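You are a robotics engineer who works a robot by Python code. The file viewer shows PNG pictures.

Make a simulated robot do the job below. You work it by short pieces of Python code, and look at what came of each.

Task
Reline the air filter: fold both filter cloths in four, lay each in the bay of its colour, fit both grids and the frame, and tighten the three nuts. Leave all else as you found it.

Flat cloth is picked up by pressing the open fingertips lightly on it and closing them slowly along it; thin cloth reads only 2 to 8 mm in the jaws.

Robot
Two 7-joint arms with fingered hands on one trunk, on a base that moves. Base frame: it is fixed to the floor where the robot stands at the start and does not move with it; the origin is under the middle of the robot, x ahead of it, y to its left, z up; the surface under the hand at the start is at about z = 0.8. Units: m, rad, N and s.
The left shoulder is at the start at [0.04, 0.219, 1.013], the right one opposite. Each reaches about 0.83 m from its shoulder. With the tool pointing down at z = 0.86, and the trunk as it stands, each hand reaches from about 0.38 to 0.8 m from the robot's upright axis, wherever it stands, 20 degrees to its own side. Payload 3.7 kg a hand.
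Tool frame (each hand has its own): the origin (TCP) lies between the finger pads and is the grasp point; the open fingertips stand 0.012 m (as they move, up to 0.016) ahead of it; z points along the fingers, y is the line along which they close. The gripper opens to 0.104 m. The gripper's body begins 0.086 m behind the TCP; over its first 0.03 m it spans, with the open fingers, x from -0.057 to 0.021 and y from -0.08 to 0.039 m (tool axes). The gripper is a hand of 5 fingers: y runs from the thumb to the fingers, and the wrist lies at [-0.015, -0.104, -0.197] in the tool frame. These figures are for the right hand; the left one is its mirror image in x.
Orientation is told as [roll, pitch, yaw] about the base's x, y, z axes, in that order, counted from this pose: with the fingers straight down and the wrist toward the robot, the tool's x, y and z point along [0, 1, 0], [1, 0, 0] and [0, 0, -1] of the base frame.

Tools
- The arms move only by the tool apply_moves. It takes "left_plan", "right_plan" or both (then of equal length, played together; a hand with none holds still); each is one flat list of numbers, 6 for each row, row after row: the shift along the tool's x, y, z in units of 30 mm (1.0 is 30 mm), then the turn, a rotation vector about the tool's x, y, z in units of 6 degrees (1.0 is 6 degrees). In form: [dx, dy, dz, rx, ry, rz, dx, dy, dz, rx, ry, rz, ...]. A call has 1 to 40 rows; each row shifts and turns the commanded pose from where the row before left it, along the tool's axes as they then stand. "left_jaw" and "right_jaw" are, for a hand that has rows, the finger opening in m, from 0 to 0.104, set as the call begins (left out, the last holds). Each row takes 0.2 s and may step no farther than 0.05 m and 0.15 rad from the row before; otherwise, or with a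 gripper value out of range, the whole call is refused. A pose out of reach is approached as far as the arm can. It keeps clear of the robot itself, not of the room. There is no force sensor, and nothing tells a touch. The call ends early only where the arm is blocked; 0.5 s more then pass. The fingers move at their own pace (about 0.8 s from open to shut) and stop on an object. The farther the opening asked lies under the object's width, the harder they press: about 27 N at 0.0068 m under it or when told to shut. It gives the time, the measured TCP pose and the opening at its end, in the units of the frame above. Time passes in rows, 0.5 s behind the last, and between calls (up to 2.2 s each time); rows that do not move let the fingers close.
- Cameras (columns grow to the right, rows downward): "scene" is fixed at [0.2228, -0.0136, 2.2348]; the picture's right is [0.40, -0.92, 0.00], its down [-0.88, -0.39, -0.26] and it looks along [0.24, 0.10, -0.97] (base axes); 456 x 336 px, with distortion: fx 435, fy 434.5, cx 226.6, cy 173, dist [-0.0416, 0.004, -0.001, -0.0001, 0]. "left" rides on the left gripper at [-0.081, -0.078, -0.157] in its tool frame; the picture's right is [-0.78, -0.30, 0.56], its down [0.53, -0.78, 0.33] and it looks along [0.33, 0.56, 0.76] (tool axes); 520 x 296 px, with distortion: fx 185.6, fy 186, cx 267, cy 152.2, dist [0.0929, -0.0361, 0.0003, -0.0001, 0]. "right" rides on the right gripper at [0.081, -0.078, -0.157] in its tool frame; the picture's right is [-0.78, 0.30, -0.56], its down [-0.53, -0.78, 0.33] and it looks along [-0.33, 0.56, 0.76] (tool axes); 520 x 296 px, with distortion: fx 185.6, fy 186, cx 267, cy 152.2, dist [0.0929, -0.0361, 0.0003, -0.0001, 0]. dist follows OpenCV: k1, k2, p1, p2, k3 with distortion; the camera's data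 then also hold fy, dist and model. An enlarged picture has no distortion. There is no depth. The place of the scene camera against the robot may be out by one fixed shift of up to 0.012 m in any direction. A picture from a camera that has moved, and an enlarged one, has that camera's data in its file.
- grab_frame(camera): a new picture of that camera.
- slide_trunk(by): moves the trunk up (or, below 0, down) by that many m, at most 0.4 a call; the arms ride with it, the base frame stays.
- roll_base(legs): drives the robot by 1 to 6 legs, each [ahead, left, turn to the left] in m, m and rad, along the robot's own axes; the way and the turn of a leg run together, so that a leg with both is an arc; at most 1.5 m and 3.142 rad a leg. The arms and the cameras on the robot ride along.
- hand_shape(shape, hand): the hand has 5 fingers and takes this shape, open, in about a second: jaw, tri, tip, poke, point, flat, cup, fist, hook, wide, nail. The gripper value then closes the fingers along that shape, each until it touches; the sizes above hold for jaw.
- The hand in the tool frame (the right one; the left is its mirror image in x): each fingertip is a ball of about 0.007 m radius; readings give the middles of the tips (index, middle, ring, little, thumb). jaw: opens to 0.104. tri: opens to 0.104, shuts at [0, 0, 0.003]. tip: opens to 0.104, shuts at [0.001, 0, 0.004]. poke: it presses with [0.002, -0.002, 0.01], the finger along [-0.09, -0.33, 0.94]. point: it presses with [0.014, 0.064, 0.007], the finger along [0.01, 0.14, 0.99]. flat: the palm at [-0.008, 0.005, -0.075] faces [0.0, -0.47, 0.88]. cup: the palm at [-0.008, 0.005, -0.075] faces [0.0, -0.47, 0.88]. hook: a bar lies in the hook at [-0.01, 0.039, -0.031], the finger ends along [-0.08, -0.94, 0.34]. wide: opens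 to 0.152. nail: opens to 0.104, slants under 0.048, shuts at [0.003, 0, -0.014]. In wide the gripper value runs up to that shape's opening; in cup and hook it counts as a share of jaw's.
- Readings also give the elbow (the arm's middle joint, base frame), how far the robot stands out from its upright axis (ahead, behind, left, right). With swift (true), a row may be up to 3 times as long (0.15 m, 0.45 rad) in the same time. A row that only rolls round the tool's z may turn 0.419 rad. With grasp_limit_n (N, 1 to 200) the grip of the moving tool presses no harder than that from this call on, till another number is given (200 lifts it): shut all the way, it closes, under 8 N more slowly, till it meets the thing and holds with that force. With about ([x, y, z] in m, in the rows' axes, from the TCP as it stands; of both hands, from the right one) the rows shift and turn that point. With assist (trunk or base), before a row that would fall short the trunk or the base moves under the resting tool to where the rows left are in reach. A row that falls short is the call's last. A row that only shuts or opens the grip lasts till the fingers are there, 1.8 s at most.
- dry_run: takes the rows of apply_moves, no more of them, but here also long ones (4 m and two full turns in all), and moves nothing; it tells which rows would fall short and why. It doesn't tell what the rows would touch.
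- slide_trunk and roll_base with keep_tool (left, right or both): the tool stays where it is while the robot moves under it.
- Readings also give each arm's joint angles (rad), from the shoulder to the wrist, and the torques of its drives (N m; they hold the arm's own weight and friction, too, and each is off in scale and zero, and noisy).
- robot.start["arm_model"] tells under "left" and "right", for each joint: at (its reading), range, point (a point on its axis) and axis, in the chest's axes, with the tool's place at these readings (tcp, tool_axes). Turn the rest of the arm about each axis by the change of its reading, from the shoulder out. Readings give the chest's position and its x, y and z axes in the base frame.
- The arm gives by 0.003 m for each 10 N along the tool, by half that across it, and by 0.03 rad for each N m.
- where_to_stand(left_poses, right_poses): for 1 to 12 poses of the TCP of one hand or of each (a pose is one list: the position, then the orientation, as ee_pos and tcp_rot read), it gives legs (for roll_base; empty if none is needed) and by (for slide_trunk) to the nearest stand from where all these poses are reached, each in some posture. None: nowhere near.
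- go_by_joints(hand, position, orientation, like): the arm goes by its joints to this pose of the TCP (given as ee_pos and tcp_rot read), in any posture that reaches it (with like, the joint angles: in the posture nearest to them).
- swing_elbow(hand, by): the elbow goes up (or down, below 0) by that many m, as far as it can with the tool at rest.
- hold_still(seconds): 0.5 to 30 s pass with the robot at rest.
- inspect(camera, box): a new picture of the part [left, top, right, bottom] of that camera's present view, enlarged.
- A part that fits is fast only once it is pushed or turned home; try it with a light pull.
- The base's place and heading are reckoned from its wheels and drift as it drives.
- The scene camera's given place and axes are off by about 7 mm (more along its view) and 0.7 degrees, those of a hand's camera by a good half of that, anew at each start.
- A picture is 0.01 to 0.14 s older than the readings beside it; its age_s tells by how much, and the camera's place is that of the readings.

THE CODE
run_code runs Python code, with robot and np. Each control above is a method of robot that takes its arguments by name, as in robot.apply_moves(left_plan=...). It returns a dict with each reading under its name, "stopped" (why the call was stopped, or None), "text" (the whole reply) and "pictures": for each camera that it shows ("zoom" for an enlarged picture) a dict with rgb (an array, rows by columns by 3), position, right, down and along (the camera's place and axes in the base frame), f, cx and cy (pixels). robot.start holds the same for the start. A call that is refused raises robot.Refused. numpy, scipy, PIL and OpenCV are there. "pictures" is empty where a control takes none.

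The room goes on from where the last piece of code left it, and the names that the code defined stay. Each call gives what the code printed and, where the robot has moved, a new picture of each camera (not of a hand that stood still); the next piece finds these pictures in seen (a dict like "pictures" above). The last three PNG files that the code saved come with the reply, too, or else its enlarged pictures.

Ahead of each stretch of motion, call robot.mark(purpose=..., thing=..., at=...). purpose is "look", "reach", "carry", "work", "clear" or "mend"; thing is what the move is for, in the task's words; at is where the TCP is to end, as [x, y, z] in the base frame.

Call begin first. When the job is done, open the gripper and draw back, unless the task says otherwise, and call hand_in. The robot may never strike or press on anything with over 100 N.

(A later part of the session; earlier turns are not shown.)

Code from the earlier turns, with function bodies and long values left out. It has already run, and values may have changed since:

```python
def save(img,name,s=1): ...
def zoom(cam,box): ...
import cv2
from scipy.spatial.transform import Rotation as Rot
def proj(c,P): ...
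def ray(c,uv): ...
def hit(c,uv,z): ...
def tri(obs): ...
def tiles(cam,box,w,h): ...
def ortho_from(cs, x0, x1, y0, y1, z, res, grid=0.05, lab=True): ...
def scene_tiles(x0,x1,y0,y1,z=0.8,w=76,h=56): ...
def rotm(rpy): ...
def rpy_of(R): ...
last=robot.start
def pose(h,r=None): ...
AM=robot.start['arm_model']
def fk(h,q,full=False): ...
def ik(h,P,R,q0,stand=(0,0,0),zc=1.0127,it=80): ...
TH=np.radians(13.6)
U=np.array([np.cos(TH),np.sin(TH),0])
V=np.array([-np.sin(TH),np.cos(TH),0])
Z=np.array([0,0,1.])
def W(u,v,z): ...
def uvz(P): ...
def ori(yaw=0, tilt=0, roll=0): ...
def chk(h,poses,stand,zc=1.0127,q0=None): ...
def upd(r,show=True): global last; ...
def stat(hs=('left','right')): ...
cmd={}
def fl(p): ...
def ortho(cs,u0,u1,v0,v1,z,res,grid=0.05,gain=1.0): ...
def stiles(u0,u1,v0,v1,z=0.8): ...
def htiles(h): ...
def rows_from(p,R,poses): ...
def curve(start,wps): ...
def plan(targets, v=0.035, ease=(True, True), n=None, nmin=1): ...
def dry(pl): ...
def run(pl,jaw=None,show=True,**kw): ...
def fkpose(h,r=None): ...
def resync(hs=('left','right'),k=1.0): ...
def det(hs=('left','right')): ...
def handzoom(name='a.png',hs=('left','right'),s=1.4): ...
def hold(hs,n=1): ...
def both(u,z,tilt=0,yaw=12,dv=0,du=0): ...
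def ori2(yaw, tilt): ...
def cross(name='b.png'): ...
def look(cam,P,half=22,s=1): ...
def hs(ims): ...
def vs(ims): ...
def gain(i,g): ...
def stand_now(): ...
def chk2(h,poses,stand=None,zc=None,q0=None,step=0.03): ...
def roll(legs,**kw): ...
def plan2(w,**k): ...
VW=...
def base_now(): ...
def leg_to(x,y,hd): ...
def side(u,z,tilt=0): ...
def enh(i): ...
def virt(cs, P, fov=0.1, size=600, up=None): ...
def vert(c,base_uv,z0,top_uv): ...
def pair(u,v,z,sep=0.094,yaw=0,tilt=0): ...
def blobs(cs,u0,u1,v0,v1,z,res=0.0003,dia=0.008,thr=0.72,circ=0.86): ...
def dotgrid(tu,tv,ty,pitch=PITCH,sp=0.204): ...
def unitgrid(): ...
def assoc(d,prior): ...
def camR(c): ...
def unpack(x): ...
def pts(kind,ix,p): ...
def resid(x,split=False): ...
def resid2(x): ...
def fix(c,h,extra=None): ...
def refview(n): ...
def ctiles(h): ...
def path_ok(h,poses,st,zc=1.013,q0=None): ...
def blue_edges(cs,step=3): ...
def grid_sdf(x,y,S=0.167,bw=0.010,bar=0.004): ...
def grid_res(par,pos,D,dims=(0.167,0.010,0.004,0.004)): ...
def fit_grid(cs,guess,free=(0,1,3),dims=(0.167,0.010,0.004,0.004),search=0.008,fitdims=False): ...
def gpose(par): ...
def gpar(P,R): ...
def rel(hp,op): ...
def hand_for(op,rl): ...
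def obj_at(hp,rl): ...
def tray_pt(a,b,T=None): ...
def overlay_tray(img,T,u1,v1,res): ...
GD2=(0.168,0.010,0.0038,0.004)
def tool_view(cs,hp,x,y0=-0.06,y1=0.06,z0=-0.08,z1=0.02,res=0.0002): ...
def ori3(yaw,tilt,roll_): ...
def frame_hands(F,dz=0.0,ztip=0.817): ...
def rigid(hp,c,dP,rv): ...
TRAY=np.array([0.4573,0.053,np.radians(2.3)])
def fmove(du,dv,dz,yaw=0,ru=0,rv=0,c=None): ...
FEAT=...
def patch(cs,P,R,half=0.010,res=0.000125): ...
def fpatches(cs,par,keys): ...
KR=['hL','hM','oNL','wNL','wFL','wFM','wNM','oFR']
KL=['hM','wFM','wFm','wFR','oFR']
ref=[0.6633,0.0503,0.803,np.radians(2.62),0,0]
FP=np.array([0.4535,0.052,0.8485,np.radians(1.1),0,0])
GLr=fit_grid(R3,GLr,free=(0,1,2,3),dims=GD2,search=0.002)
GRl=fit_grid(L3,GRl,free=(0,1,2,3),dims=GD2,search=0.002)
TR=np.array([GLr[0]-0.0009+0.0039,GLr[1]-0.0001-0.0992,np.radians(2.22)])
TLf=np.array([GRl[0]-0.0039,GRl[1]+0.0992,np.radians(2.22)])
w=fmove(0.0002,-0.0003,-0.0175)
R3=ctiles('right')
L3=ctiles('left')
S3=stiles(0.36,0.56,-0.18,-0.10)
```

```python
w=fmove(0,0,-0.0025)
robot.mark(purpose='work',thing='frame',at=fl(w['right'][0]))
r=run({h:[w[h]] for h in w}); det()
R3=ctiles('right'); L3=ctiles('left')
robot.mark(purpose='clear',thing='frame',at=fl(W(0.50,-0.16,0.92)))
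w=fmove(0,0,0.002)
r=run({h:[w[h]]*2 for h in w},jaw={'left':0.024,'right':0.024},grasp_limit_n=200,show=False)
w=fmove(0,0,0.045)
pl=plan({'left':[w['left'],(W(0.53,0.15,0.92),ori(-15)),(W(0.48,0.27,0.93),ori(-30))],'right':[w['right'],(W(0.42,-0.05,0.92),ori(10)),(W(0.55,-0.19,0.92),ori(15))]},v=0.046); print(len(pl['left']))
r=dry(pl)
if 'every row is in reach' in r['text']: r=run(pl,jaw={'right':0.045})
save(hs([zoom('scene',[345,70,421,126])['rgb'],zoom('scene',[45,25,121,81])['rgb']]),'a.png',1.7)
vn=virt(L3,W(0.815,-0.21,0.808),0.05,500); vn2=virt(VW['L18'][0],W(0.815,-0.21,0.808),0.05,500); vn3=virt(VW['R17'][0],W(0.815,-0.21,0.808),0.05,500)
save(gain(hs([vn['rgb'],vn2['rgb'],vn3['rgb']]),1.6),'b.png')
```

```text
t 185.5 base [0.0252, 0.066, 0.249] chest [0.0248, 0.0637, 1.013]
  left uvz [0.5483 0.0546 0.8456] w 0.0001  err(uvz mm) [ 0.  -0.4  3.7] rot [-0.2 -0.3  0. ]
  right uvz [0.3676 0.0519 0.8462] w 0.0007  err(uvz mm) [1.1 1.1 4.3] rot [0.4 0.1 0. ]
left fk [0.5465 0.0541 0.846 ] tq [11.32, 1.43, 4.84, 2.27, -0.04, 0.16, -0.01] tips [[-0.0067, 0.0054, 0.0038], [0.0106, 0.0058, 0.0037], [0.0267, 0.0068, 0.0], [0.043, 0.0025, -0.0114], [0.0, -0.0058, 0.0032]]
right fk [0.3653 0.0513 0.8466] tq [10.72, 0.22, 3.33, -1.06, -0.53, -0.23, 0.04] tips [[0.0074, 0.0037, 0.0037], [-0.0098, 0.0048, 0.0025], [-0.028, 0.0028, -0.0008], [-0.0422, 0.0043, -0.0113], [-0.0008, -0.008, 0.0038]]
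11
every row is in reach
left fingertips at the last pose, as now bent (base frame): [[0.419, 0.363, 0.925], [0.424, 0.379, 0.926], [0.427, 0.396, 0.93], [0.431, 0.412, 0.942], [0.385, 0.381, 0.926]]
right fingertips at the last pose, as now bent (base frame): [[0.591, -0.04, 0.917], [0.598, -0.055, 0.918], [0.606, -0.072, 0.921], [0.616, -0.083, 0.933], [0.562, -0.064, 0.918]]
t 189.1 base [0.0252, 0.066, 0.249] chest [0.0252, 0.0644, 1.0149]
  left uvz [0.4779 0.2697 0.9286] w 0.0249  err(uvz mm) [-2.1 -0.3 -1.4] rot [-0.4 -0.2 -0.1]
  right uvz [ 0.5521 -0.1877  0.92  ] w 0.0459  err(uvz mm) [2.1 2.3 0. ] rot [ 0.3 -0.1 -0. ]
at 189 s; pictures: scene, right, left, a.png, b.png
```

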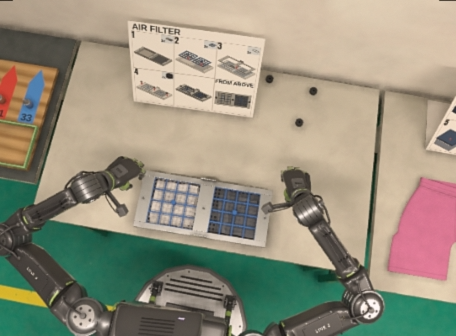

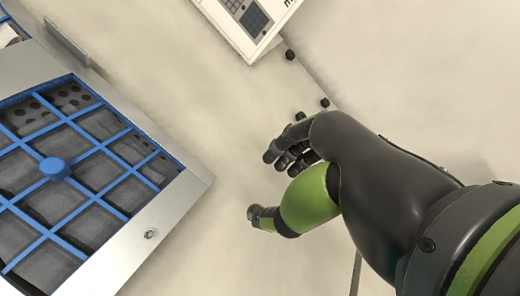

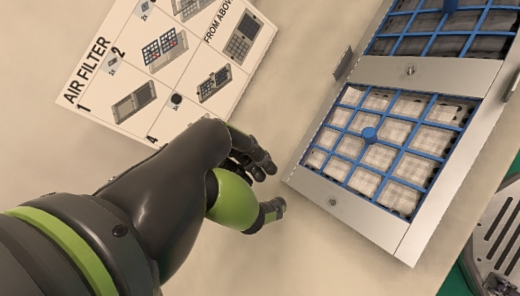

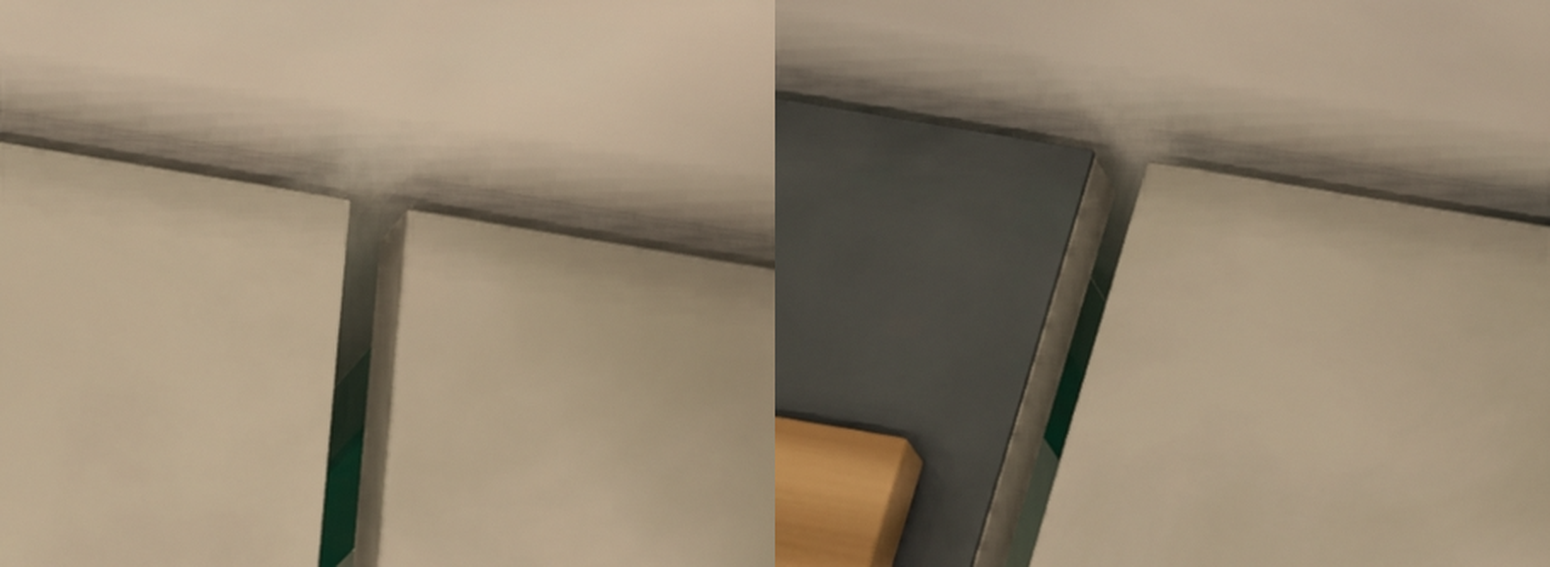

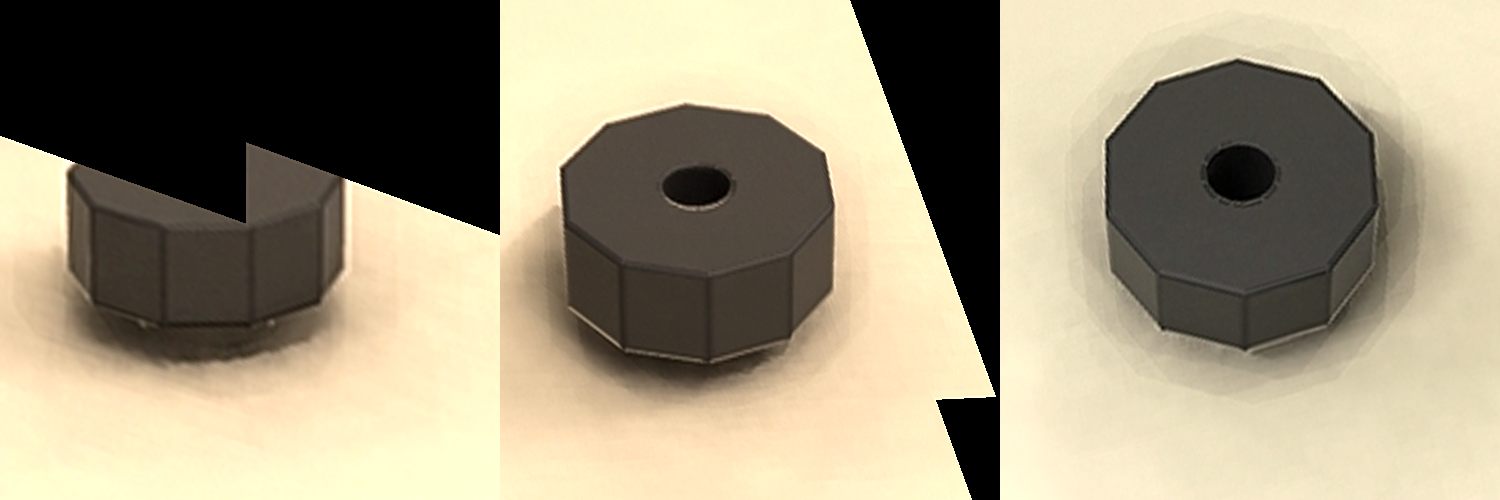

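```python
r=robot.grab_frame(camera='scene')
c=r['pictures']['scene']
from PIL import Image
Image.fromarray(c['rgb']).resize((912*1,672*1),Image.LANCZOS).save('a.png')
print(r['text'][:3000])
```

```text
taken
at 189 s; pictures: a.png
```

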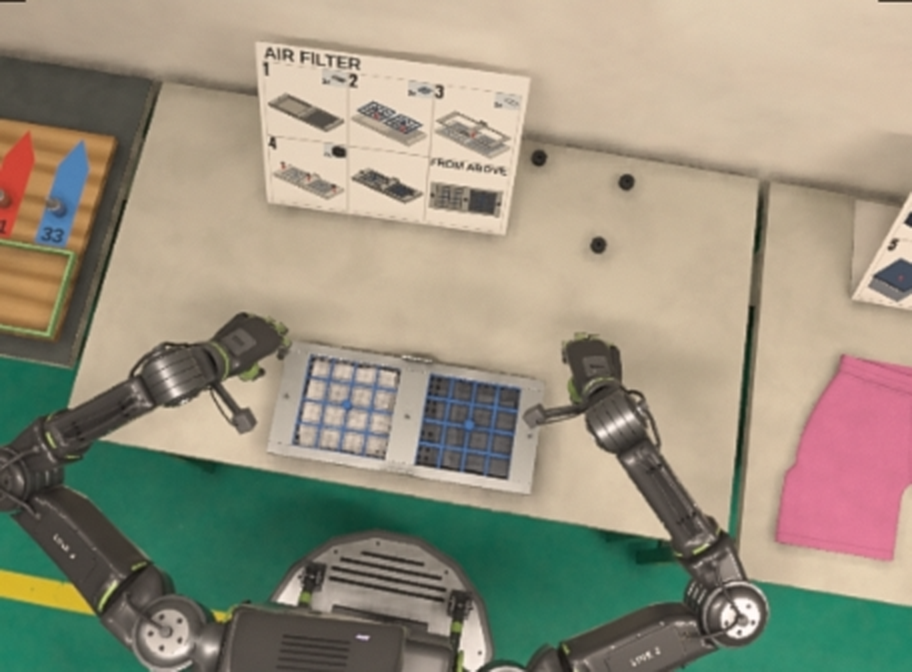

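```python
z1=zoom('scene',[130,66,220,116])
z2=zoom('scene',[255,62,330,137])
R19=ctiles('right'); VW['R19']=R19
L19=ctiles('left'); VW['L19']=L19
Image.fromarray(z1['rgb']).save('a.png'); Image.fromarray(z2['rgb']).save('b.png')
r=robot.grab_frame(camera='right'); r2=robot.grab_frame(camera='left')
Image.fromarray(np.vstack([r['pictures']['right']['rgb'],r2['pictures']['left']['rgb']])).resize((1040,1184),Image.LANCZOS).save('c.png')
print(last['text'])
```

```text
t: 189.1
left_ee_pos: [0.4011, 0.3745, 0.9286]
left_tcp_rot: [-0.006, -0.005, -0.288]
left_gripper_width: 0.0249
left_shape: jaw
left_fingertips: [[-0.0056, 0.019, 0.0036], [0.0107, 0.0195, 0.0042], [0.0272, 0.0202, 0.0001], [0.043, 0.0215, -0.0112], [-0.0002, -0.0196, 0.003]]
left_joint angles: [1.424, 1.084, -0.99, 2.087, 1.454, -1.408, 0.447]
left_joint torques: [9.83, 2.83, 6.16, 1.73, -0.04, 0.76, -0.06]
left_elbow: [0.0979, 0.5896, 1.001]
right_ee_pos: [0.5808, -0.0526, 0.92]
right_tcp_rot: [0.004, -0.004, 0.499]
right_gripper_width: 0.0459
right_shape: jaw
right_fingertips: [[0.0055, 0.0292, 0.0043], [-0.0111, 0.03, 0.0041], [-0.0285, 0.0301, -0.0005], [-0.0436, 0.0313, -0.0123], [-0.0002, -0.0295, 0.0032]]
right_joint angles: [1.588, 1.061, -1.25, 1.888, 1.333, -1.339, 0.581]
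right_joint torques: [12.04, -0.17, 6.82, 0.29, -0.46, 0.67, 0.07]
right_elbow: [0.3514, -0.3554, 1.0234]
left joints allow a turn about the tool's z of: [3.142, -2.967]
right joints allow a turn about the tool's z of: [2.967, -2.443]
trunk travel left (down, up): [-0.252, 0.219]
robot x, y, heading: [0.0252, 0.066, 0.249]
stands out: [0.577, 0.418, 0.566, 0.559]
chest position: [0.0252, 0.0644, 1.0149]
chest axes: [[0.9691, 0.2465, -0.0012], [-0.2465, 0.9691, 0.0001], [0.0011, 0.0002, 1.0]]
at 189 s; pictures: a.png, b.png, c.png
```

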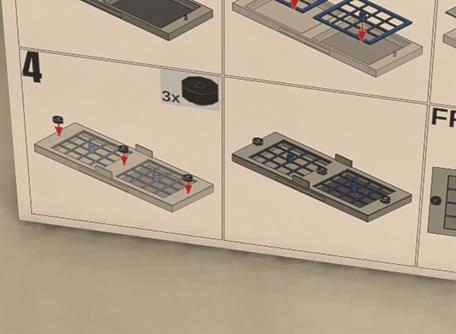

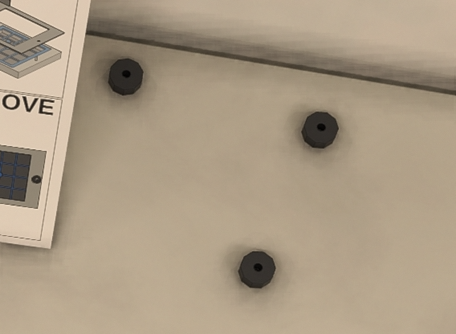

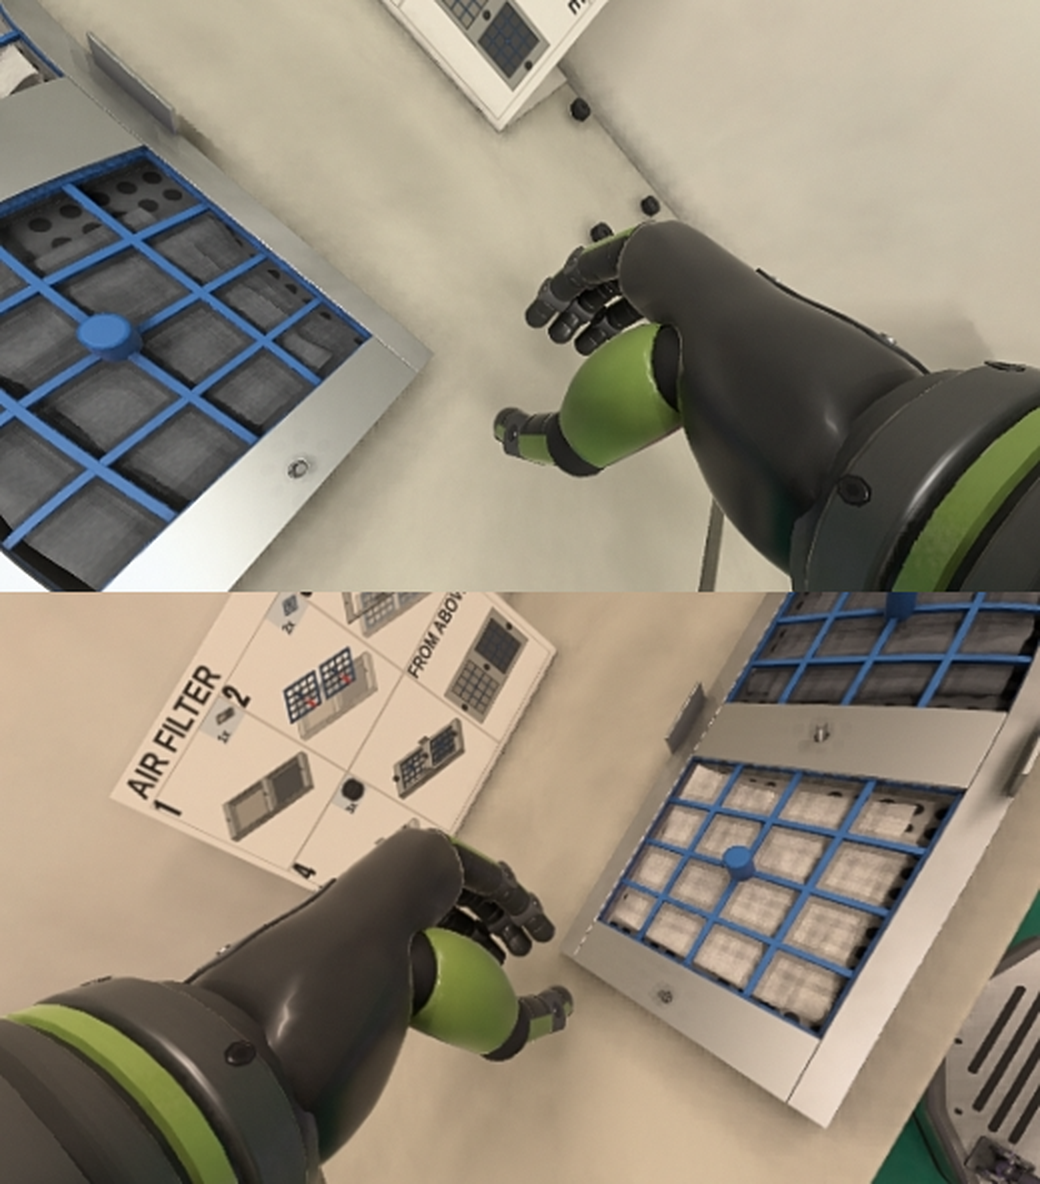

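```python
print({k:(len(v),uvz(np.asarray(v[0]['position'])).round(2).tolist()) if isinstance(v,list) else type(v) for k,v in VW.items()})
def onplane(cs,Q):
    acc=np.zeros(Q.shape[:2]+(3,),np.float32); ws=np.zeros(Q.shape[:2],np.float32)
    for t in cs:
        uv=proj(t,Q).astype(np.float32); h,w=t['rgb'].shape[:2]
        fr=((Q-np.asarray(t['position']))@np.asarray(t['along']))>0
        m=np.clip(np.minimum(np.minimum(uv[...,0],w-1-uv[...,0]),np.minimum(uv[...,1],h-1-uv[...,1])),0,30)**2*fr
        if m.max()<=0: continue
        acc+=cv2.remap(np.ascontiguousarray(t['rgb']),uv[...,0],uv[...,1],cv2.INTER_LINEAR)*m[...,None]; ws+=m
    return acc/np.maximum(ws,1e-6)[...,None],ws>0
def wallQ(u,v0,v1,z0,z1,res):
    vs_=np.arange(v1,v0,-res); zs=np.arange(z1,z0,-res); VV,ZZ=np.meshgrid(vs_,zs)
    return u*U+VV[...,None]*V+ZZ[...,None]*Z
S19=[zoom('scene',b) for b in ([250,0,400,110],[330,0,456,92],[200,0,330,96])]
Q=wallQ(1.0,-0.8,0.0,0.75,1.3,0.002)
ims=[]
for cs in (S19,R19,VW['R17'],VW['L18']):
    im,m=onplane(cs,Q); g=im.mean(2); 
    bl=cv2.GaussianBlur(g*m,(0,0),25)/np.maximum(cv2.GaussianBlur(m.astype(np.float32),(0,0),25),1e-3)
    d=cv2.GaussianBlur(g,(0,0),1.5)/np.maximum(bl,1)-1
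    ims.append(np.hstack([im,np.repeat(np.clip(128+d*3000,0,255)[...,None],3,2)]))
Image.fromarray(np.vstack(ims).astype(np.uint8)).save('a.png')
```

```text
{'L0': <class 'tuple'>, 'R0': <class 'tuple'>, 'L1': <class 'tuple'>, 'R1': <class 'tuple'>, 'L2': <class 'tuple'>, 'R2': <class 'tuple'>, 'R4': <class 'tuple'>, 'R5': <class 'tuple'>, 'L5': <class 'tuple'>, 'L6': <class 'tuple'>, 'R6': <class 'tuple'>, 'L7': <class 'tuple'>, 'R7': <class 'tuple'>, 'L8': <class 'tuple'>, 'R8': <class 'tuple'>, 'L9': <class 'tuple'>, 'R9': <class 'tuple'>, 'L10': <class 'tuple'>, 'R10': <class 'tuple'>, 'L11': <class 'tuple'>, 'R11': <class 'tuple'>, 'L12': <class 'tuple'>, 'R12': <class 'tuple'>, 'L13': <class 'tuple'>, 'R13': <class 'tuple'>, 'L14': <class 'tuple'>, 'R14': <class 'tuple'>, 'L15': <class 'tuple'>, 'R15': <class 'tuple'>, 'L16': <class 'tuple'>, 'R16': <class 'tuple'>, 'L17': <class 'tuple'>, 'R17': <class 'tuple'>, 'L18': <class 'tuple'>, 'R18': <class 'tuple'>, 'R19': (25, [0.45, -0.13, 1.07]), 'L19': (25, [0.37, 0.24, 1.09])}
Traceback (most recent call last):
  File "code102", line 19, in <module>
    im,m=onplane(cs,Q); g=im.mean(2);
         ~~~~~~~^^^^^^
  File "code102", line 6, in onplane
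    uv=proj(t,Q).astype(np.float32); h,w=t['rgb'].shape[:2]
       ~~~~^^^^^
  File "code3", line 4, in proj
    P=np.asarray(P,float); d=P-np.asarray(c['position'])
                                          ~^^^^^^^^^^^^
TypeError: list indices must be integers or slices, not str
at 189 s; pictures: 2714_zoom.png, 2715_zoom.png, 2716_zoom.png
```

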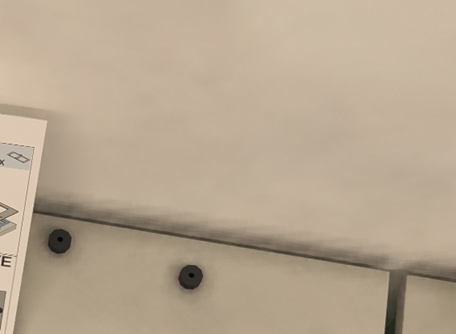

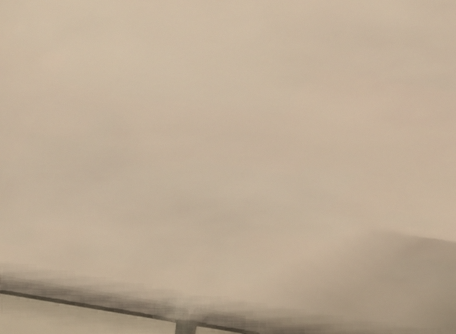

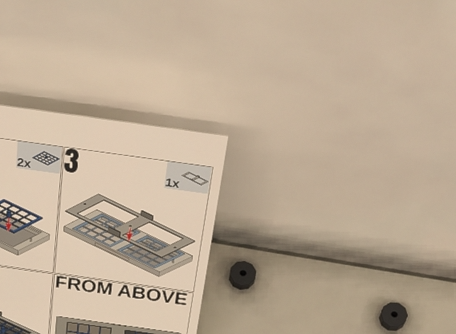

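```python
def tl(k):
    v=VW[k]
    return v[0] if isinstance(v,tuple) else v
print({k:uvz(np.asarray(tl(k)[0]['position'])).round(2).tolist() for k in VW if k[0]=='R'})
Q=wallQ(1.0,-0.8,0.0,0.75,1.3,0.002)
ims=[]
for cs in (S19,R19,tl('R17'),tl('L18')):
    im,m=onplane(cs,Q); g=im.mean(2); 
    bl=cv2.GaussianBlur(g*m,(0,0),25)/np.maximum(cv2.GaussianBlur(m.astype(np.float32),(0,0),25),1e-3)
    d=cv2.GaussianBlur(g,(0,0),1.5)/np.maximum(bl,1)-1
    ims.append(np.hstack([im,np.repeat(np.clip(128+d*3000,0,255)[...,None],3,2)]))
Image.fromarray(np.vstack(ims).astype(np.uint8)).save('a.png')
```

```text
{'R0': [0.34, -0.2, 1.14], 'R1': [0.37, -0.45, 1.14], 'R2': [0.31, -0.38, 1.0], 'R4': [0.39, -0.49, 1.07], 'R5': [0.34, -0.26, 0.99], 'R6': [0.46, -0.39, 1.09], 'R7': [0.41, 0.41, 1.08], 'R8': [0.41, 0.4, 0.98], 'R9': [0.36, 0.35, 1.04], 'R10': [0.34, -0.06, 1.14], 'R11': [0.34, 0.08, 1.04], 'R12': [0.34, -0.31, 1.0], 'R13': [0.33, -0.13, 1.03], 'R14': [0.46, -0.2, 1.08], 'R15': [0.48, -0.21, 1.08], 'R16': [0.52, -0.07, 1.07], 'R17': [0.7, -0.26, 1.02], 'R18': [0.52, 0.1, 1.03], 'R19': [0.45, -0.13, 1.07]}
at 189 s; pictures: a.png
```

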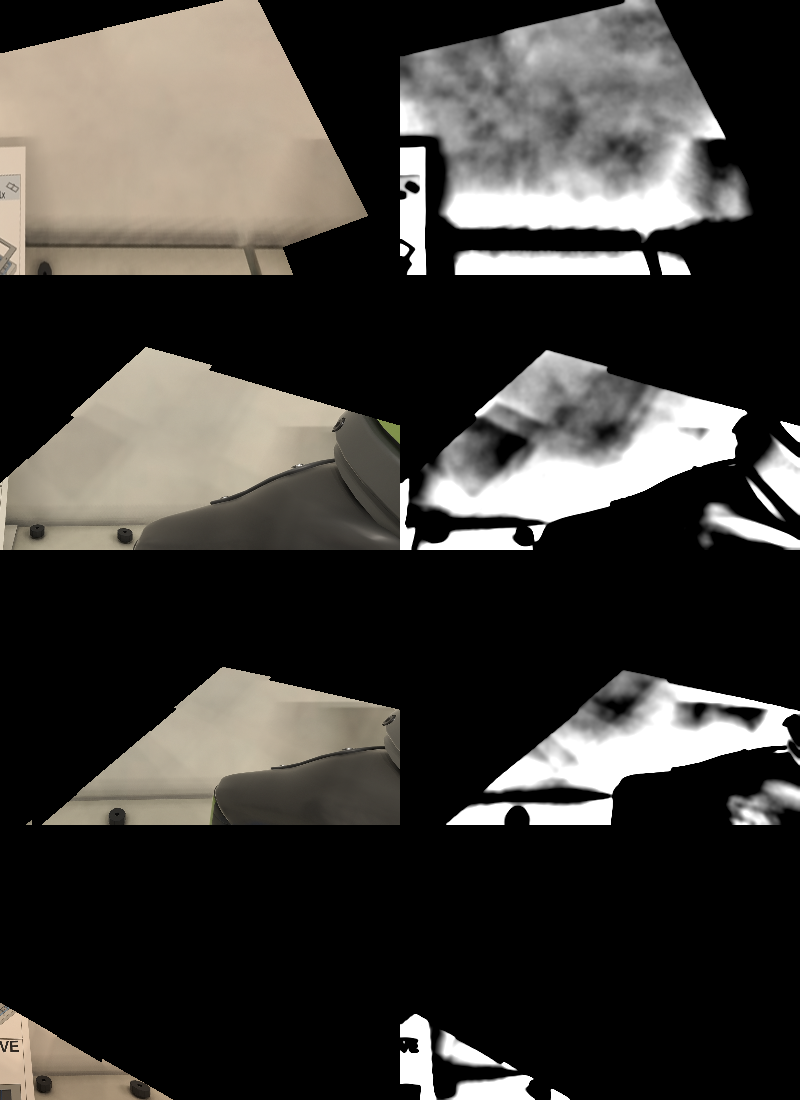

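```python
NU={1:W(0.815,-0.21,0.817),2:W(0.945,-0.24,0.817),3:W(0.955,-0.08,0.817)}
S20=[zoom('scene',[255,62,330,118]),zoom('scene',[262,90,337,146])]
views={}
rows=[]
for k in (1,2,3):
    row=[]
    for nm,cs in (('S',S20),('R19',R19),('R17',tl('R17')),('L18',tl('L18'))):
        c=virt(cs,NU[k],0.12,300); views[k,nm]=c; row.append(np.clip(c['rgb'].astype(float)*1.3,0,255))
    rows.append(np.hstack(row))
Image.fromarray(np.vstack(rows).astype(np.uint8)).save('a.png')
```

```text
at 189 s; pictures: a.png
```

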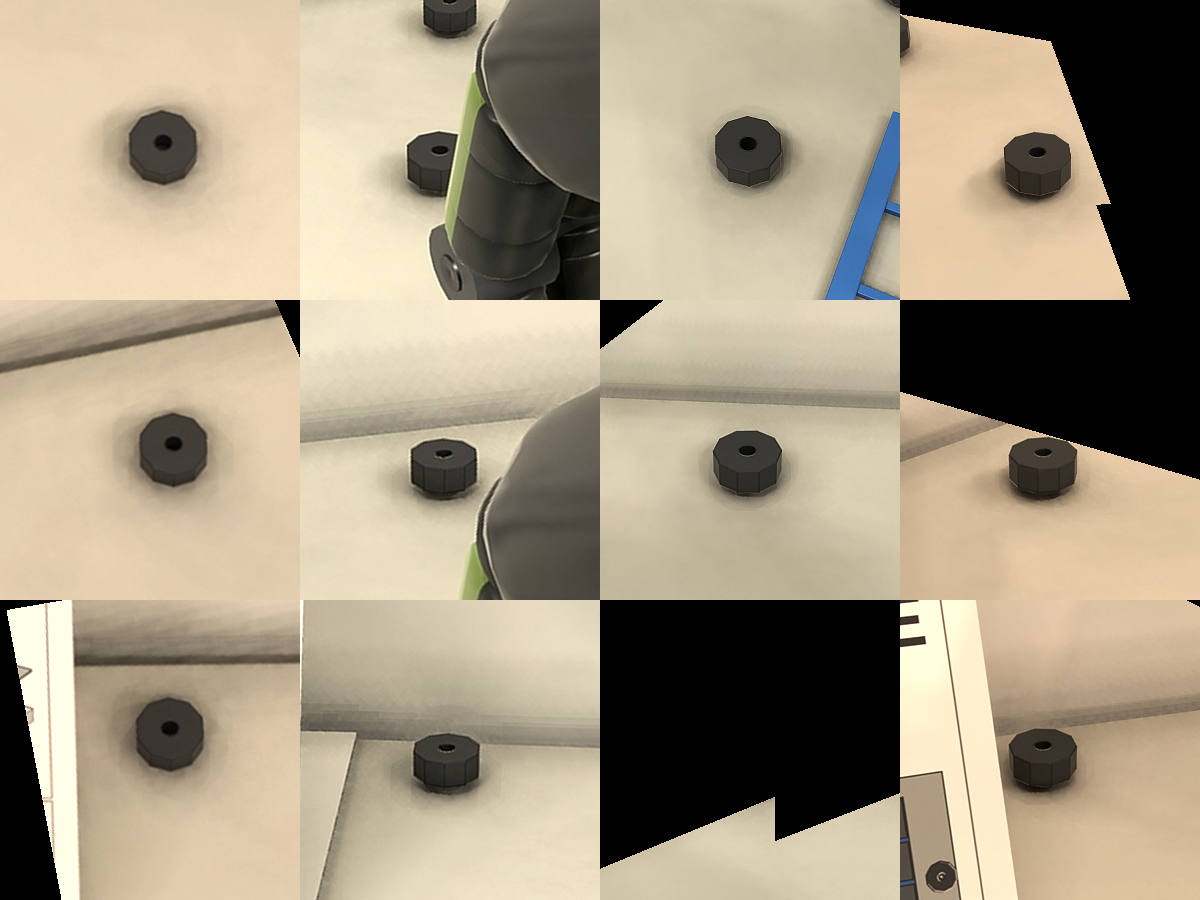

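```python
obs={1:{'S':(163,143),'R19':(140.5,150),'R17':(148,144),'L18':(137.5,152.5)},
     2:{'S':(173.5,143.5),'R19':(144,153.5),'R17':(147.5,150.5),'L18':(143,152.5)},
     3:{'S':(170,128.5),'R19':(147,147.5),'L18':(143,145)}}
for k,o in obs.items():
    p,res=tri([(views[k,n],np.array(uv)) for n,uv in o.items() if n!='S'])
    print(k,uvz(p).round(4),np.round(res,4))
    for n,uv in o.items(): print('   ',n,uvz(hit(views[k,n],np.array(uv),0.817)).round(4))
rows=[]
for nm,cs in (('S',[zoom('scene',[215,25,345,121])]),('R19',R19),('L18',tl('L18')),('L19',L19)):
    c=virt(cs,W(0.88,-0.04,0.9),0.45,600); views['card',nm]=c; rows.append(c['rgb'])
Image.fromarray(np.vstack([np.hstack(rows[:2]),np.hstack(rows[2:])])).save('a.png')
```

```text
1 [ 0.819  -0.2072  0.8149] [0.0003 0.0004 0.0005]
    S [ 0.8168 -0.2158  0.817 ]
    R19 [ 0.8158 -0.2063  0.817 ]
    R17 [ 0.8173 -0.2081  0.817 ]
    L18 [ 0.8179 -0.2056  0.817 ]
2 [ 0.9477 -0.2385  0.8146] [0.0005 0.0003 0.0005]
    S [ 0.9457 -0.2498  0.817 ]
    R19 [ 0.9425 -0.237   0.817 ]
    R17 [ 0.9446 -0.239   0.817 ]
    L18 [ 0.9451 -0.2365  0.817 ]
3 [ 0.961  -0.0783  0.8154] [0.0004 0.0004]
    S [ 0.9646 -0.0882  0.817 ]
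    R19 [ 0.9571 -0.0786  0.817 ]
    L18 [ 0.9593 -0.0781  0.817 ]
at 189 s; pictures: a.png
```

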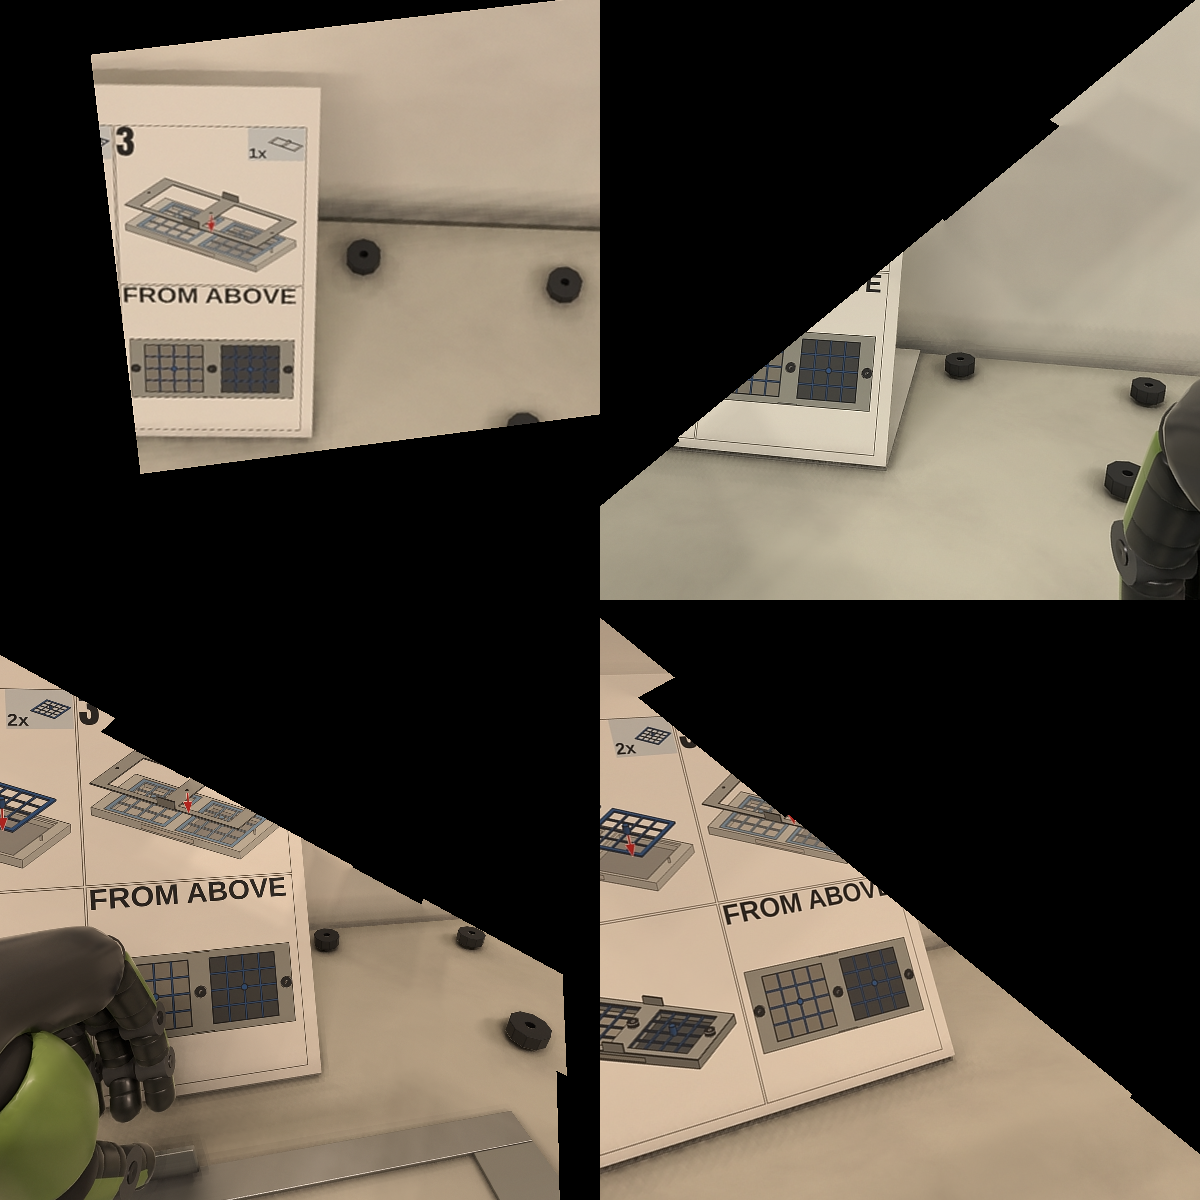

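```python
vv=lambda n:views['card',n]
p,res=tri([(vv('R19'),np.array((286,467))),(vv('L18'),np.array((322,473))),(vv('L19'),np.array((354,456)))]); print(uvz(p).round(4),res)
print('S bottom',uvz(hit(vv('S'),np.array((312,437)),uvz(p)[2])))
p2,res=tri([(vv('R19'),np.array((292,273))),(vv('L18'),np.array((292,272)))]); print('mid inner',uvz(p2).round(4),res)
print('foot back',uvz(hit(vv('R19'),np.array((320,350)),0.802)))
for z in (1.0,1.03,1.05,1.08): print('top',uvz(hit(vv('S'),np.array((321,87)),z)).round(3))
print('mid S',uvz(hit(vv('S'),np.array((304,287)),uvz(p2)[2])).round(3))
print('table back',uvz(hit(vv('R19'),np.array((450,362)),0.80)))
print(AM['right']['range'])
```

```text
[ 0.8082 -0.0459  0.802 ] [0.0004528020010904779, 0.0011612184213465042, 0.0007659299475663609]
S bottom [ 0.8101861  -0.05202383  0.80198669]
mid inner [ 0.8799 -0.0341  0.9219] [0.000855374714662055, 0.0008553747146623538]
foot back [ 0.99638882 -0.03484086  0.802     ]
top [ 1.005 -0.051  1.   ]
top [ 0.986 -0.051  1.03 ]
top [ 0.973 -0.051  1.05 ]
top [ 0.954 -0.052  1.08 ]
mid S [ 0.88  -0.043  0.922]
table back [ 1.00110866 -0.15903772  0.8       ]
[[-1.15192, 2.96706], [-0.40143, 2.56563], [-2.56563, 2.56563], [0.03491, 2.51327], [-2.86234, 2.86234], [-2.00713, 2.00713], [-3.00197, 3.00197]]
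at 189 s; pictures: none, as the robot has not moved
```

```python
NU={1:W(0.819,-0.2072,0.815),2:W(0.9477,-0.2385,0.815),3:W(0.961,-0.0783,0.815)}
ST={'R':(0.4643,-0.1467),'M':(0.4565,0.0517),'L':(0.4487,0.250)}
resync(k=0.7)
def sweep_dry(h,s,y0,y1,z=0.848):
    P=W(*ST[s],z); n=int(abs(y1-y0)/15); ys=np.linspace(y0,y1,n+1)
    poses=[(P+0.04*Z,ori(y0))]+[(P,ori(y)) for y in ys]
    r=robot.dry_run(**{h+'_plan':rows_from(*cmd[h],poses)})
    print(h,s,y0,y1,r['text'][:600]); return r
r=sweep_dry('right','R',15,180)
r=sweep_dry('right','R',15,-150)
r=sweep_dry('left','L',-30,-180)
r=sweep_dry('left','L',-30,150)
```

```text
right R 15 180 every row is in reach
right fingertips at the last pose, as now bent (base frame): [[0.458, -0.047, 0.845], [0.453, -0.031, 0.845], [0.449, -0.014, 0.848], [0.443, 0.0, 0.86], [0.514, -0.027, 0.845]]
right R 15 -150 right hand would fall short: row 12, 13 (row 12: joint 3, 7 at its end (1 is at the shoulder); short by 0.001 m and 0.14 rad; another posture of the arm reaches the last pose; with assist the robot looks for a place from which the rows are in reach)
right fingertips at the last pose, as now bent (base frame): [[0.468, -0.059, 0.845], [0.455, -0.047, 0.845], [0.444, -0.035, 0.849], [0.432, -0.025, 0.861], [0.506, -0.014, 0.845]]
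left L -30 -180 every row is in reach
left fingertips at the last pose, as now bent (base frame): [[0.359, 0.351, 0.844], [0.363, 0.334, 0.844], [0.366, 0.318, 0.848], [0.368, 0.303, 0.86], [0.398, 0.355, 0.845]]
left L -30 150 left hand would fall short: row 13, 14 (row 13: joint 3, 7 at its end (1 is at the shoulder); short by 0.002 m and 0.14 rad; another posture of the arm reaches the last pose; with assist the robot looks for a place from which the rows are in reach)
left fingertips at the last pose, as now bent (base frame): [[0.362, 0.36, 0.844], [0.357, 0.344, 0.844], [0.352, 0.329, 0.848], [0.346, 0.314, 0.86], [0.398, 0.345, 0.845]]
at 189 s; pictures: scene
```

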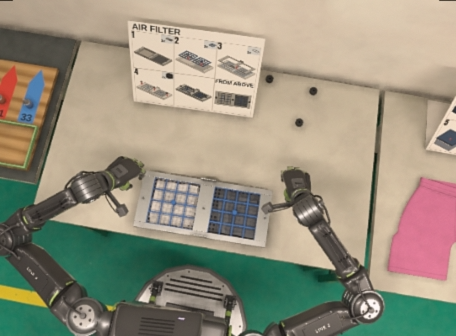

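```python
def lean(yaw,a):
    # right hand: turn about its closing axis so that the wrist leans toward the tool's +x side
    R=ori(yaw); R2=R@Rot.from_euler('y',-np.radians(a)).as_matrix(); return R2
R=lean(90,25); print('tool z',uvz(R[:,2]).round(2))
def pp(P,R): return [float(x) for x in P]+[float(x) for x in rpy_of(R)]
picks=[(NU[1],ori(10)),(NU[2],ori(0)),(NU[3],lean(78,28))]
for ys in ((150,60,-30),(170,90,10)):
    poses=picks+[(W(*ST[s],0.845),ori(y)) for s in 'RML' for y in ys]
    r=robot.where_to_stand(right_poses=[pp(*p) for p in poses]); print(r['text'])
poses=picks+[(W(*ST[s],0.845),ori(y)) for s in 'ML' for y in (150,90,30,-30)]
r=robot.where_to_stand(right_poses=[pp(*p) for p in poses]); print(r['text'])
r=robot.where_to_stand(right_poses=[pp(*p) for p in picks]); print(r['text'])
def stand(u,v,hd): 
    p=W(u,v,0); return (p[0],p[1],TH+np.radians(hd))
def yrange(h,s,st,zc=1.013,y0=60,z=0.845,q0=None):
    P=W(*ST[s],z); q0,e,m=ik(h,P,ori(y0),q0 if q0 is not None else last[h+'_joint angles'],st,zc,80)
    if e>0.002: return None
    out=[]
    for d in (-15,15):
        q=q0.copy(); y=y0
        while abs(y-y0)<220:
            q2,e,m=ik(h,P,ori(y+d),q,st,zc,30)
            if e>0.002: break
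            q=q2; y+=d
        out.append(y)
    return out
for u,v,hd in [(0.04,0.057,0.7),(0.10,0.057,0.7),(0.10,-0.1,35),(0.11,-0.2,40),(0.08,-0.2,50),(0.14,-0.15,30),(0.21,-0.1,0),(0.21,0.0,0),(0.21,0.2,0)]:
    st=stand(u,v,hd)
    print((u,v,hd),[path_ok('right',[p],st) for p in picks],{s:yrange('right',s,st,y0=90) for s in 'RML'})
```

```text
tool z [ 0.42 -0.   -0.91]
legs: [[0.075, -0.075, 0.0], [0.0, 0.0, 1.047]]
by: -0.2
legs: [[0.075, -0.075, 0.0], [0.0, 0.0, 1.047]]
by: -0.2
legs: [[0.075, -0.225, 0.0], [0.0, 0.0, 1.047]]
by: 0.0
legs: [[0.3, 0.0, 0.0]]
by: 0.1
(0.04, 0.057, 0.7) ['37/0.25', '173/0.25', '190/0.02'] {'R': [-120, 225], 'M': [-120, 240], 'L': [-15, 150]}
(0.1, 0.057, 0.7) ['0/0.71', '109/0.25', '124/0.09'] {'R': [30, 240], 'M': [-105, 255], 'L': [-15, 165]}
(0.1, -0.1, 35) ['0/0.88', '0/0.67', '1/0.10'] {'R': None, 'M': [-75, 285], 'L': [-30, 180]}
(0.11, -0.2, 40) ['0/0.77', '0/0.83', '0/0.28'] {'R': None, 'M': [-75, 270], 'L': [15, 135]}
(0.08, -0.2, 50) ['0/0.84', '0/0.80', '0/0.32'] {'R': None, 'M': [-75, 285], 'L': [-30, 150]}
(0.14, -0.15, 30) ['0/0.77', '0/0.88', '0/0.48'] {'R': None, 'M': [-75, 285], 'L': [15, 150]}
(0.21, -0.1, 0) ['0/0.80', '0/0.51', '26/0.22'] {'R': [90, 285], 'M': [0, 195], 'L': None}
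(0.21, 0.0, 0) ['0/0.87', '0/0.55', '8/0.02'] {'R': [90, 285], 'M': [-60, 285], 'L': [45, 150]}
(0.21, 0.2, 0) ['0/0.98', '33/0.25', '22/0.22'] {'R': [30, 225], 'M': None, 'L': [-60, 285]}
at 189 s; pictures: scene
```

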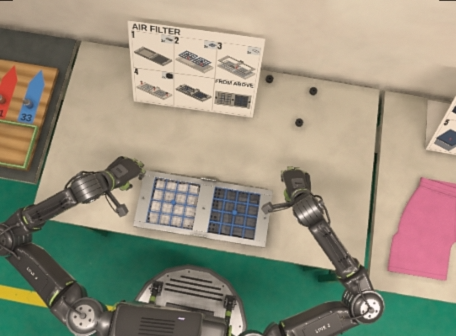

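```python
for u,v in [(0.07,0.057),(0.075,0.057),(0.08,0.057),(0.085,0.057)]:
    st=stand(u,v,0.7)
    print((u,v),[path_ok('right',[(NU[1]+dz*Z,ori(y))],st) for y in (0,10) for dz in (0,0.05)],yrange('right','R',st,y0=90))
```

```text
(0.07, 0.057) ['0/0.34', '0/0.29', '2/0.10', '4/0.13'] [-105, 240]
(0.075, 0.057) ['0/0.45', '0/0.41', '0/0.31', '0/0.24'] [-105, 240]
(0.08, 0.057) ['0/0.54', '0/0.50', '0/0.43', '0/0.39'] [-105, 240]
(0.085, 0.057) ['0/0.60', '0/0.58', '0/0.52', '0/0.48'] [-105, 240]
at 189 s; pictures: none, as the robot has not moved
```

```python
robot.mark(purpose='reach',thing='first nut',at=[float(x) for x in NU[1]])
r=robot.hand_shape(shape='tri',hand='right'); upd(r,False)
print(r['right_gripper_width'],r['right_fingertips'])
r=roll([[0.042,0,0]])
print(uvz(np.array(last['chest position'])))
```

```text
0.0971 [[0.0092, 0.0568, 0.0036], [-0.0091, 0.0577, 0.0044], [-0.0247, -0.0065, -0.054], [-0.0363, -0.0083, -0.0562], [0.0003, -0.0589, 0.002]]
t 191.7 base [0.0632, 0.0729, 0.247] chest [0.0661, 0.0741, 1.0137]
  left uvz [0.5202 0.2708 0.9291] w 0.0249  err(uvz mm) [0. 0. 0.] rot [0. 0. 0.]
  right uvz [ 0.5916 -0.1883  0.9197] w 0.0994  err(uvz mm) [0. 0. 0.] rot [0. 0. 0.]
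[0.08167065 0.05647942 1.0137    ]
at 192 s; pictures: scene, right, left
```

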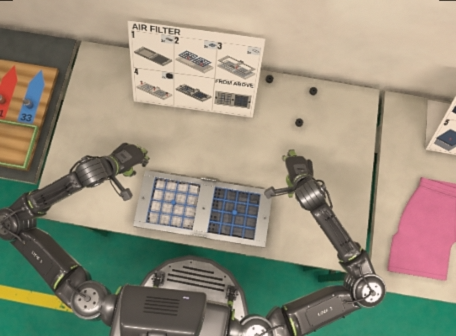

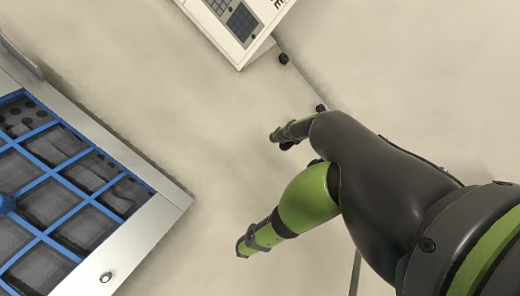

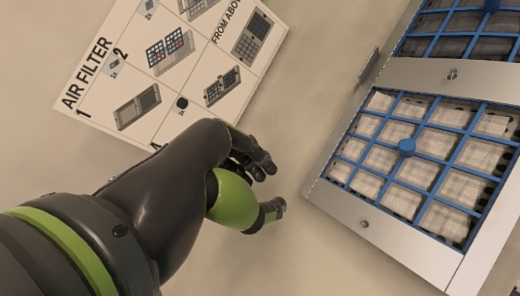

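```python
VW['R20']=ctiles('right'); VW['L20']=ctiles('left')
def studviews(items,size=400,fov=0.04,zs=0.8394):
    out=[]
    for cs,s in items:
        c=virt(cs,W(*ST[s],zs),fov,size); out.append(c)
    im=np.hstack([c['rgb'] for c in out]).copy()
    for i in range(len(out)): cv2.drawMarker(im,(i*size+size//2,size//2),(255,0,0),cv2.MARKER_CROSS,12,1)
    return out,im
sv,im=studviews([(R19,'R'),(VW['R20'],'R'),(VW['L20'],'M'),(VW['L20'],'L')],300)
Image.fromarray(im).save('a.png')
Ph=NU[1]+np.array([0,0,0.035])
pl=plan({'right':[(W(0.76,-0.204,0.895),ori(5)),(Ph,ori(2))]},v=0.04)
robot.mark(purpose='reach',thing='first nut',at=[float(x) for x in NU[1]])
r=dry(pl)
if 'every row is in reach' in r['text']:
    run(pl,jaw={'right':0.044}); det(['right'])
    VW['R21']=ctiles('right')
    c=virt(VW['R21'],NU[1],0.12,800); cn=c
    Image.fromarray(c['rgb']).save('b.png')
```

```text
every row is in reach
right fingertips at the last pose, as now bent (base frame): [[0.9, 0.015, 0.848], [0.904, -0.002, 0.847], [0.845, -0.035, 0.906], [0.846, -0.047, 0.913], [0.788, -0.025, 0.849]]
t 194.0 base [0.0631, 0.0729, 0.247] chest [0.0665, 0.076, 1.0106]
  left uvz [0.52   0.2713 0.9293] w 0.0249  err(uvz mm) [-0.2  0.6  0.2] rot [-0.  -0.1 -0. ]
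  right uvz [ 0.8206 -0.2053  0.8492] w 0.0438  err(uvz mm) [ 1.6  1.9 -0.8] rot [0.3 0.1 0.2]
right fk [ 0.8188 -0.205   0.851 ] tq [19.92, -0.18, 3.6, 2.28, -0.14, 0.77, 0.12] tips [[0.0083, 0.0286, 0.0037], [-0.009, 0.0291, 0.0037], [-0.0246, -0.0067, -0.0545], [-0.0358, -0.0073, -0.0611], [0.0001, -0.0301, 0.003]]
at 194 s; pictures: scene, right, a.png, b.png
```

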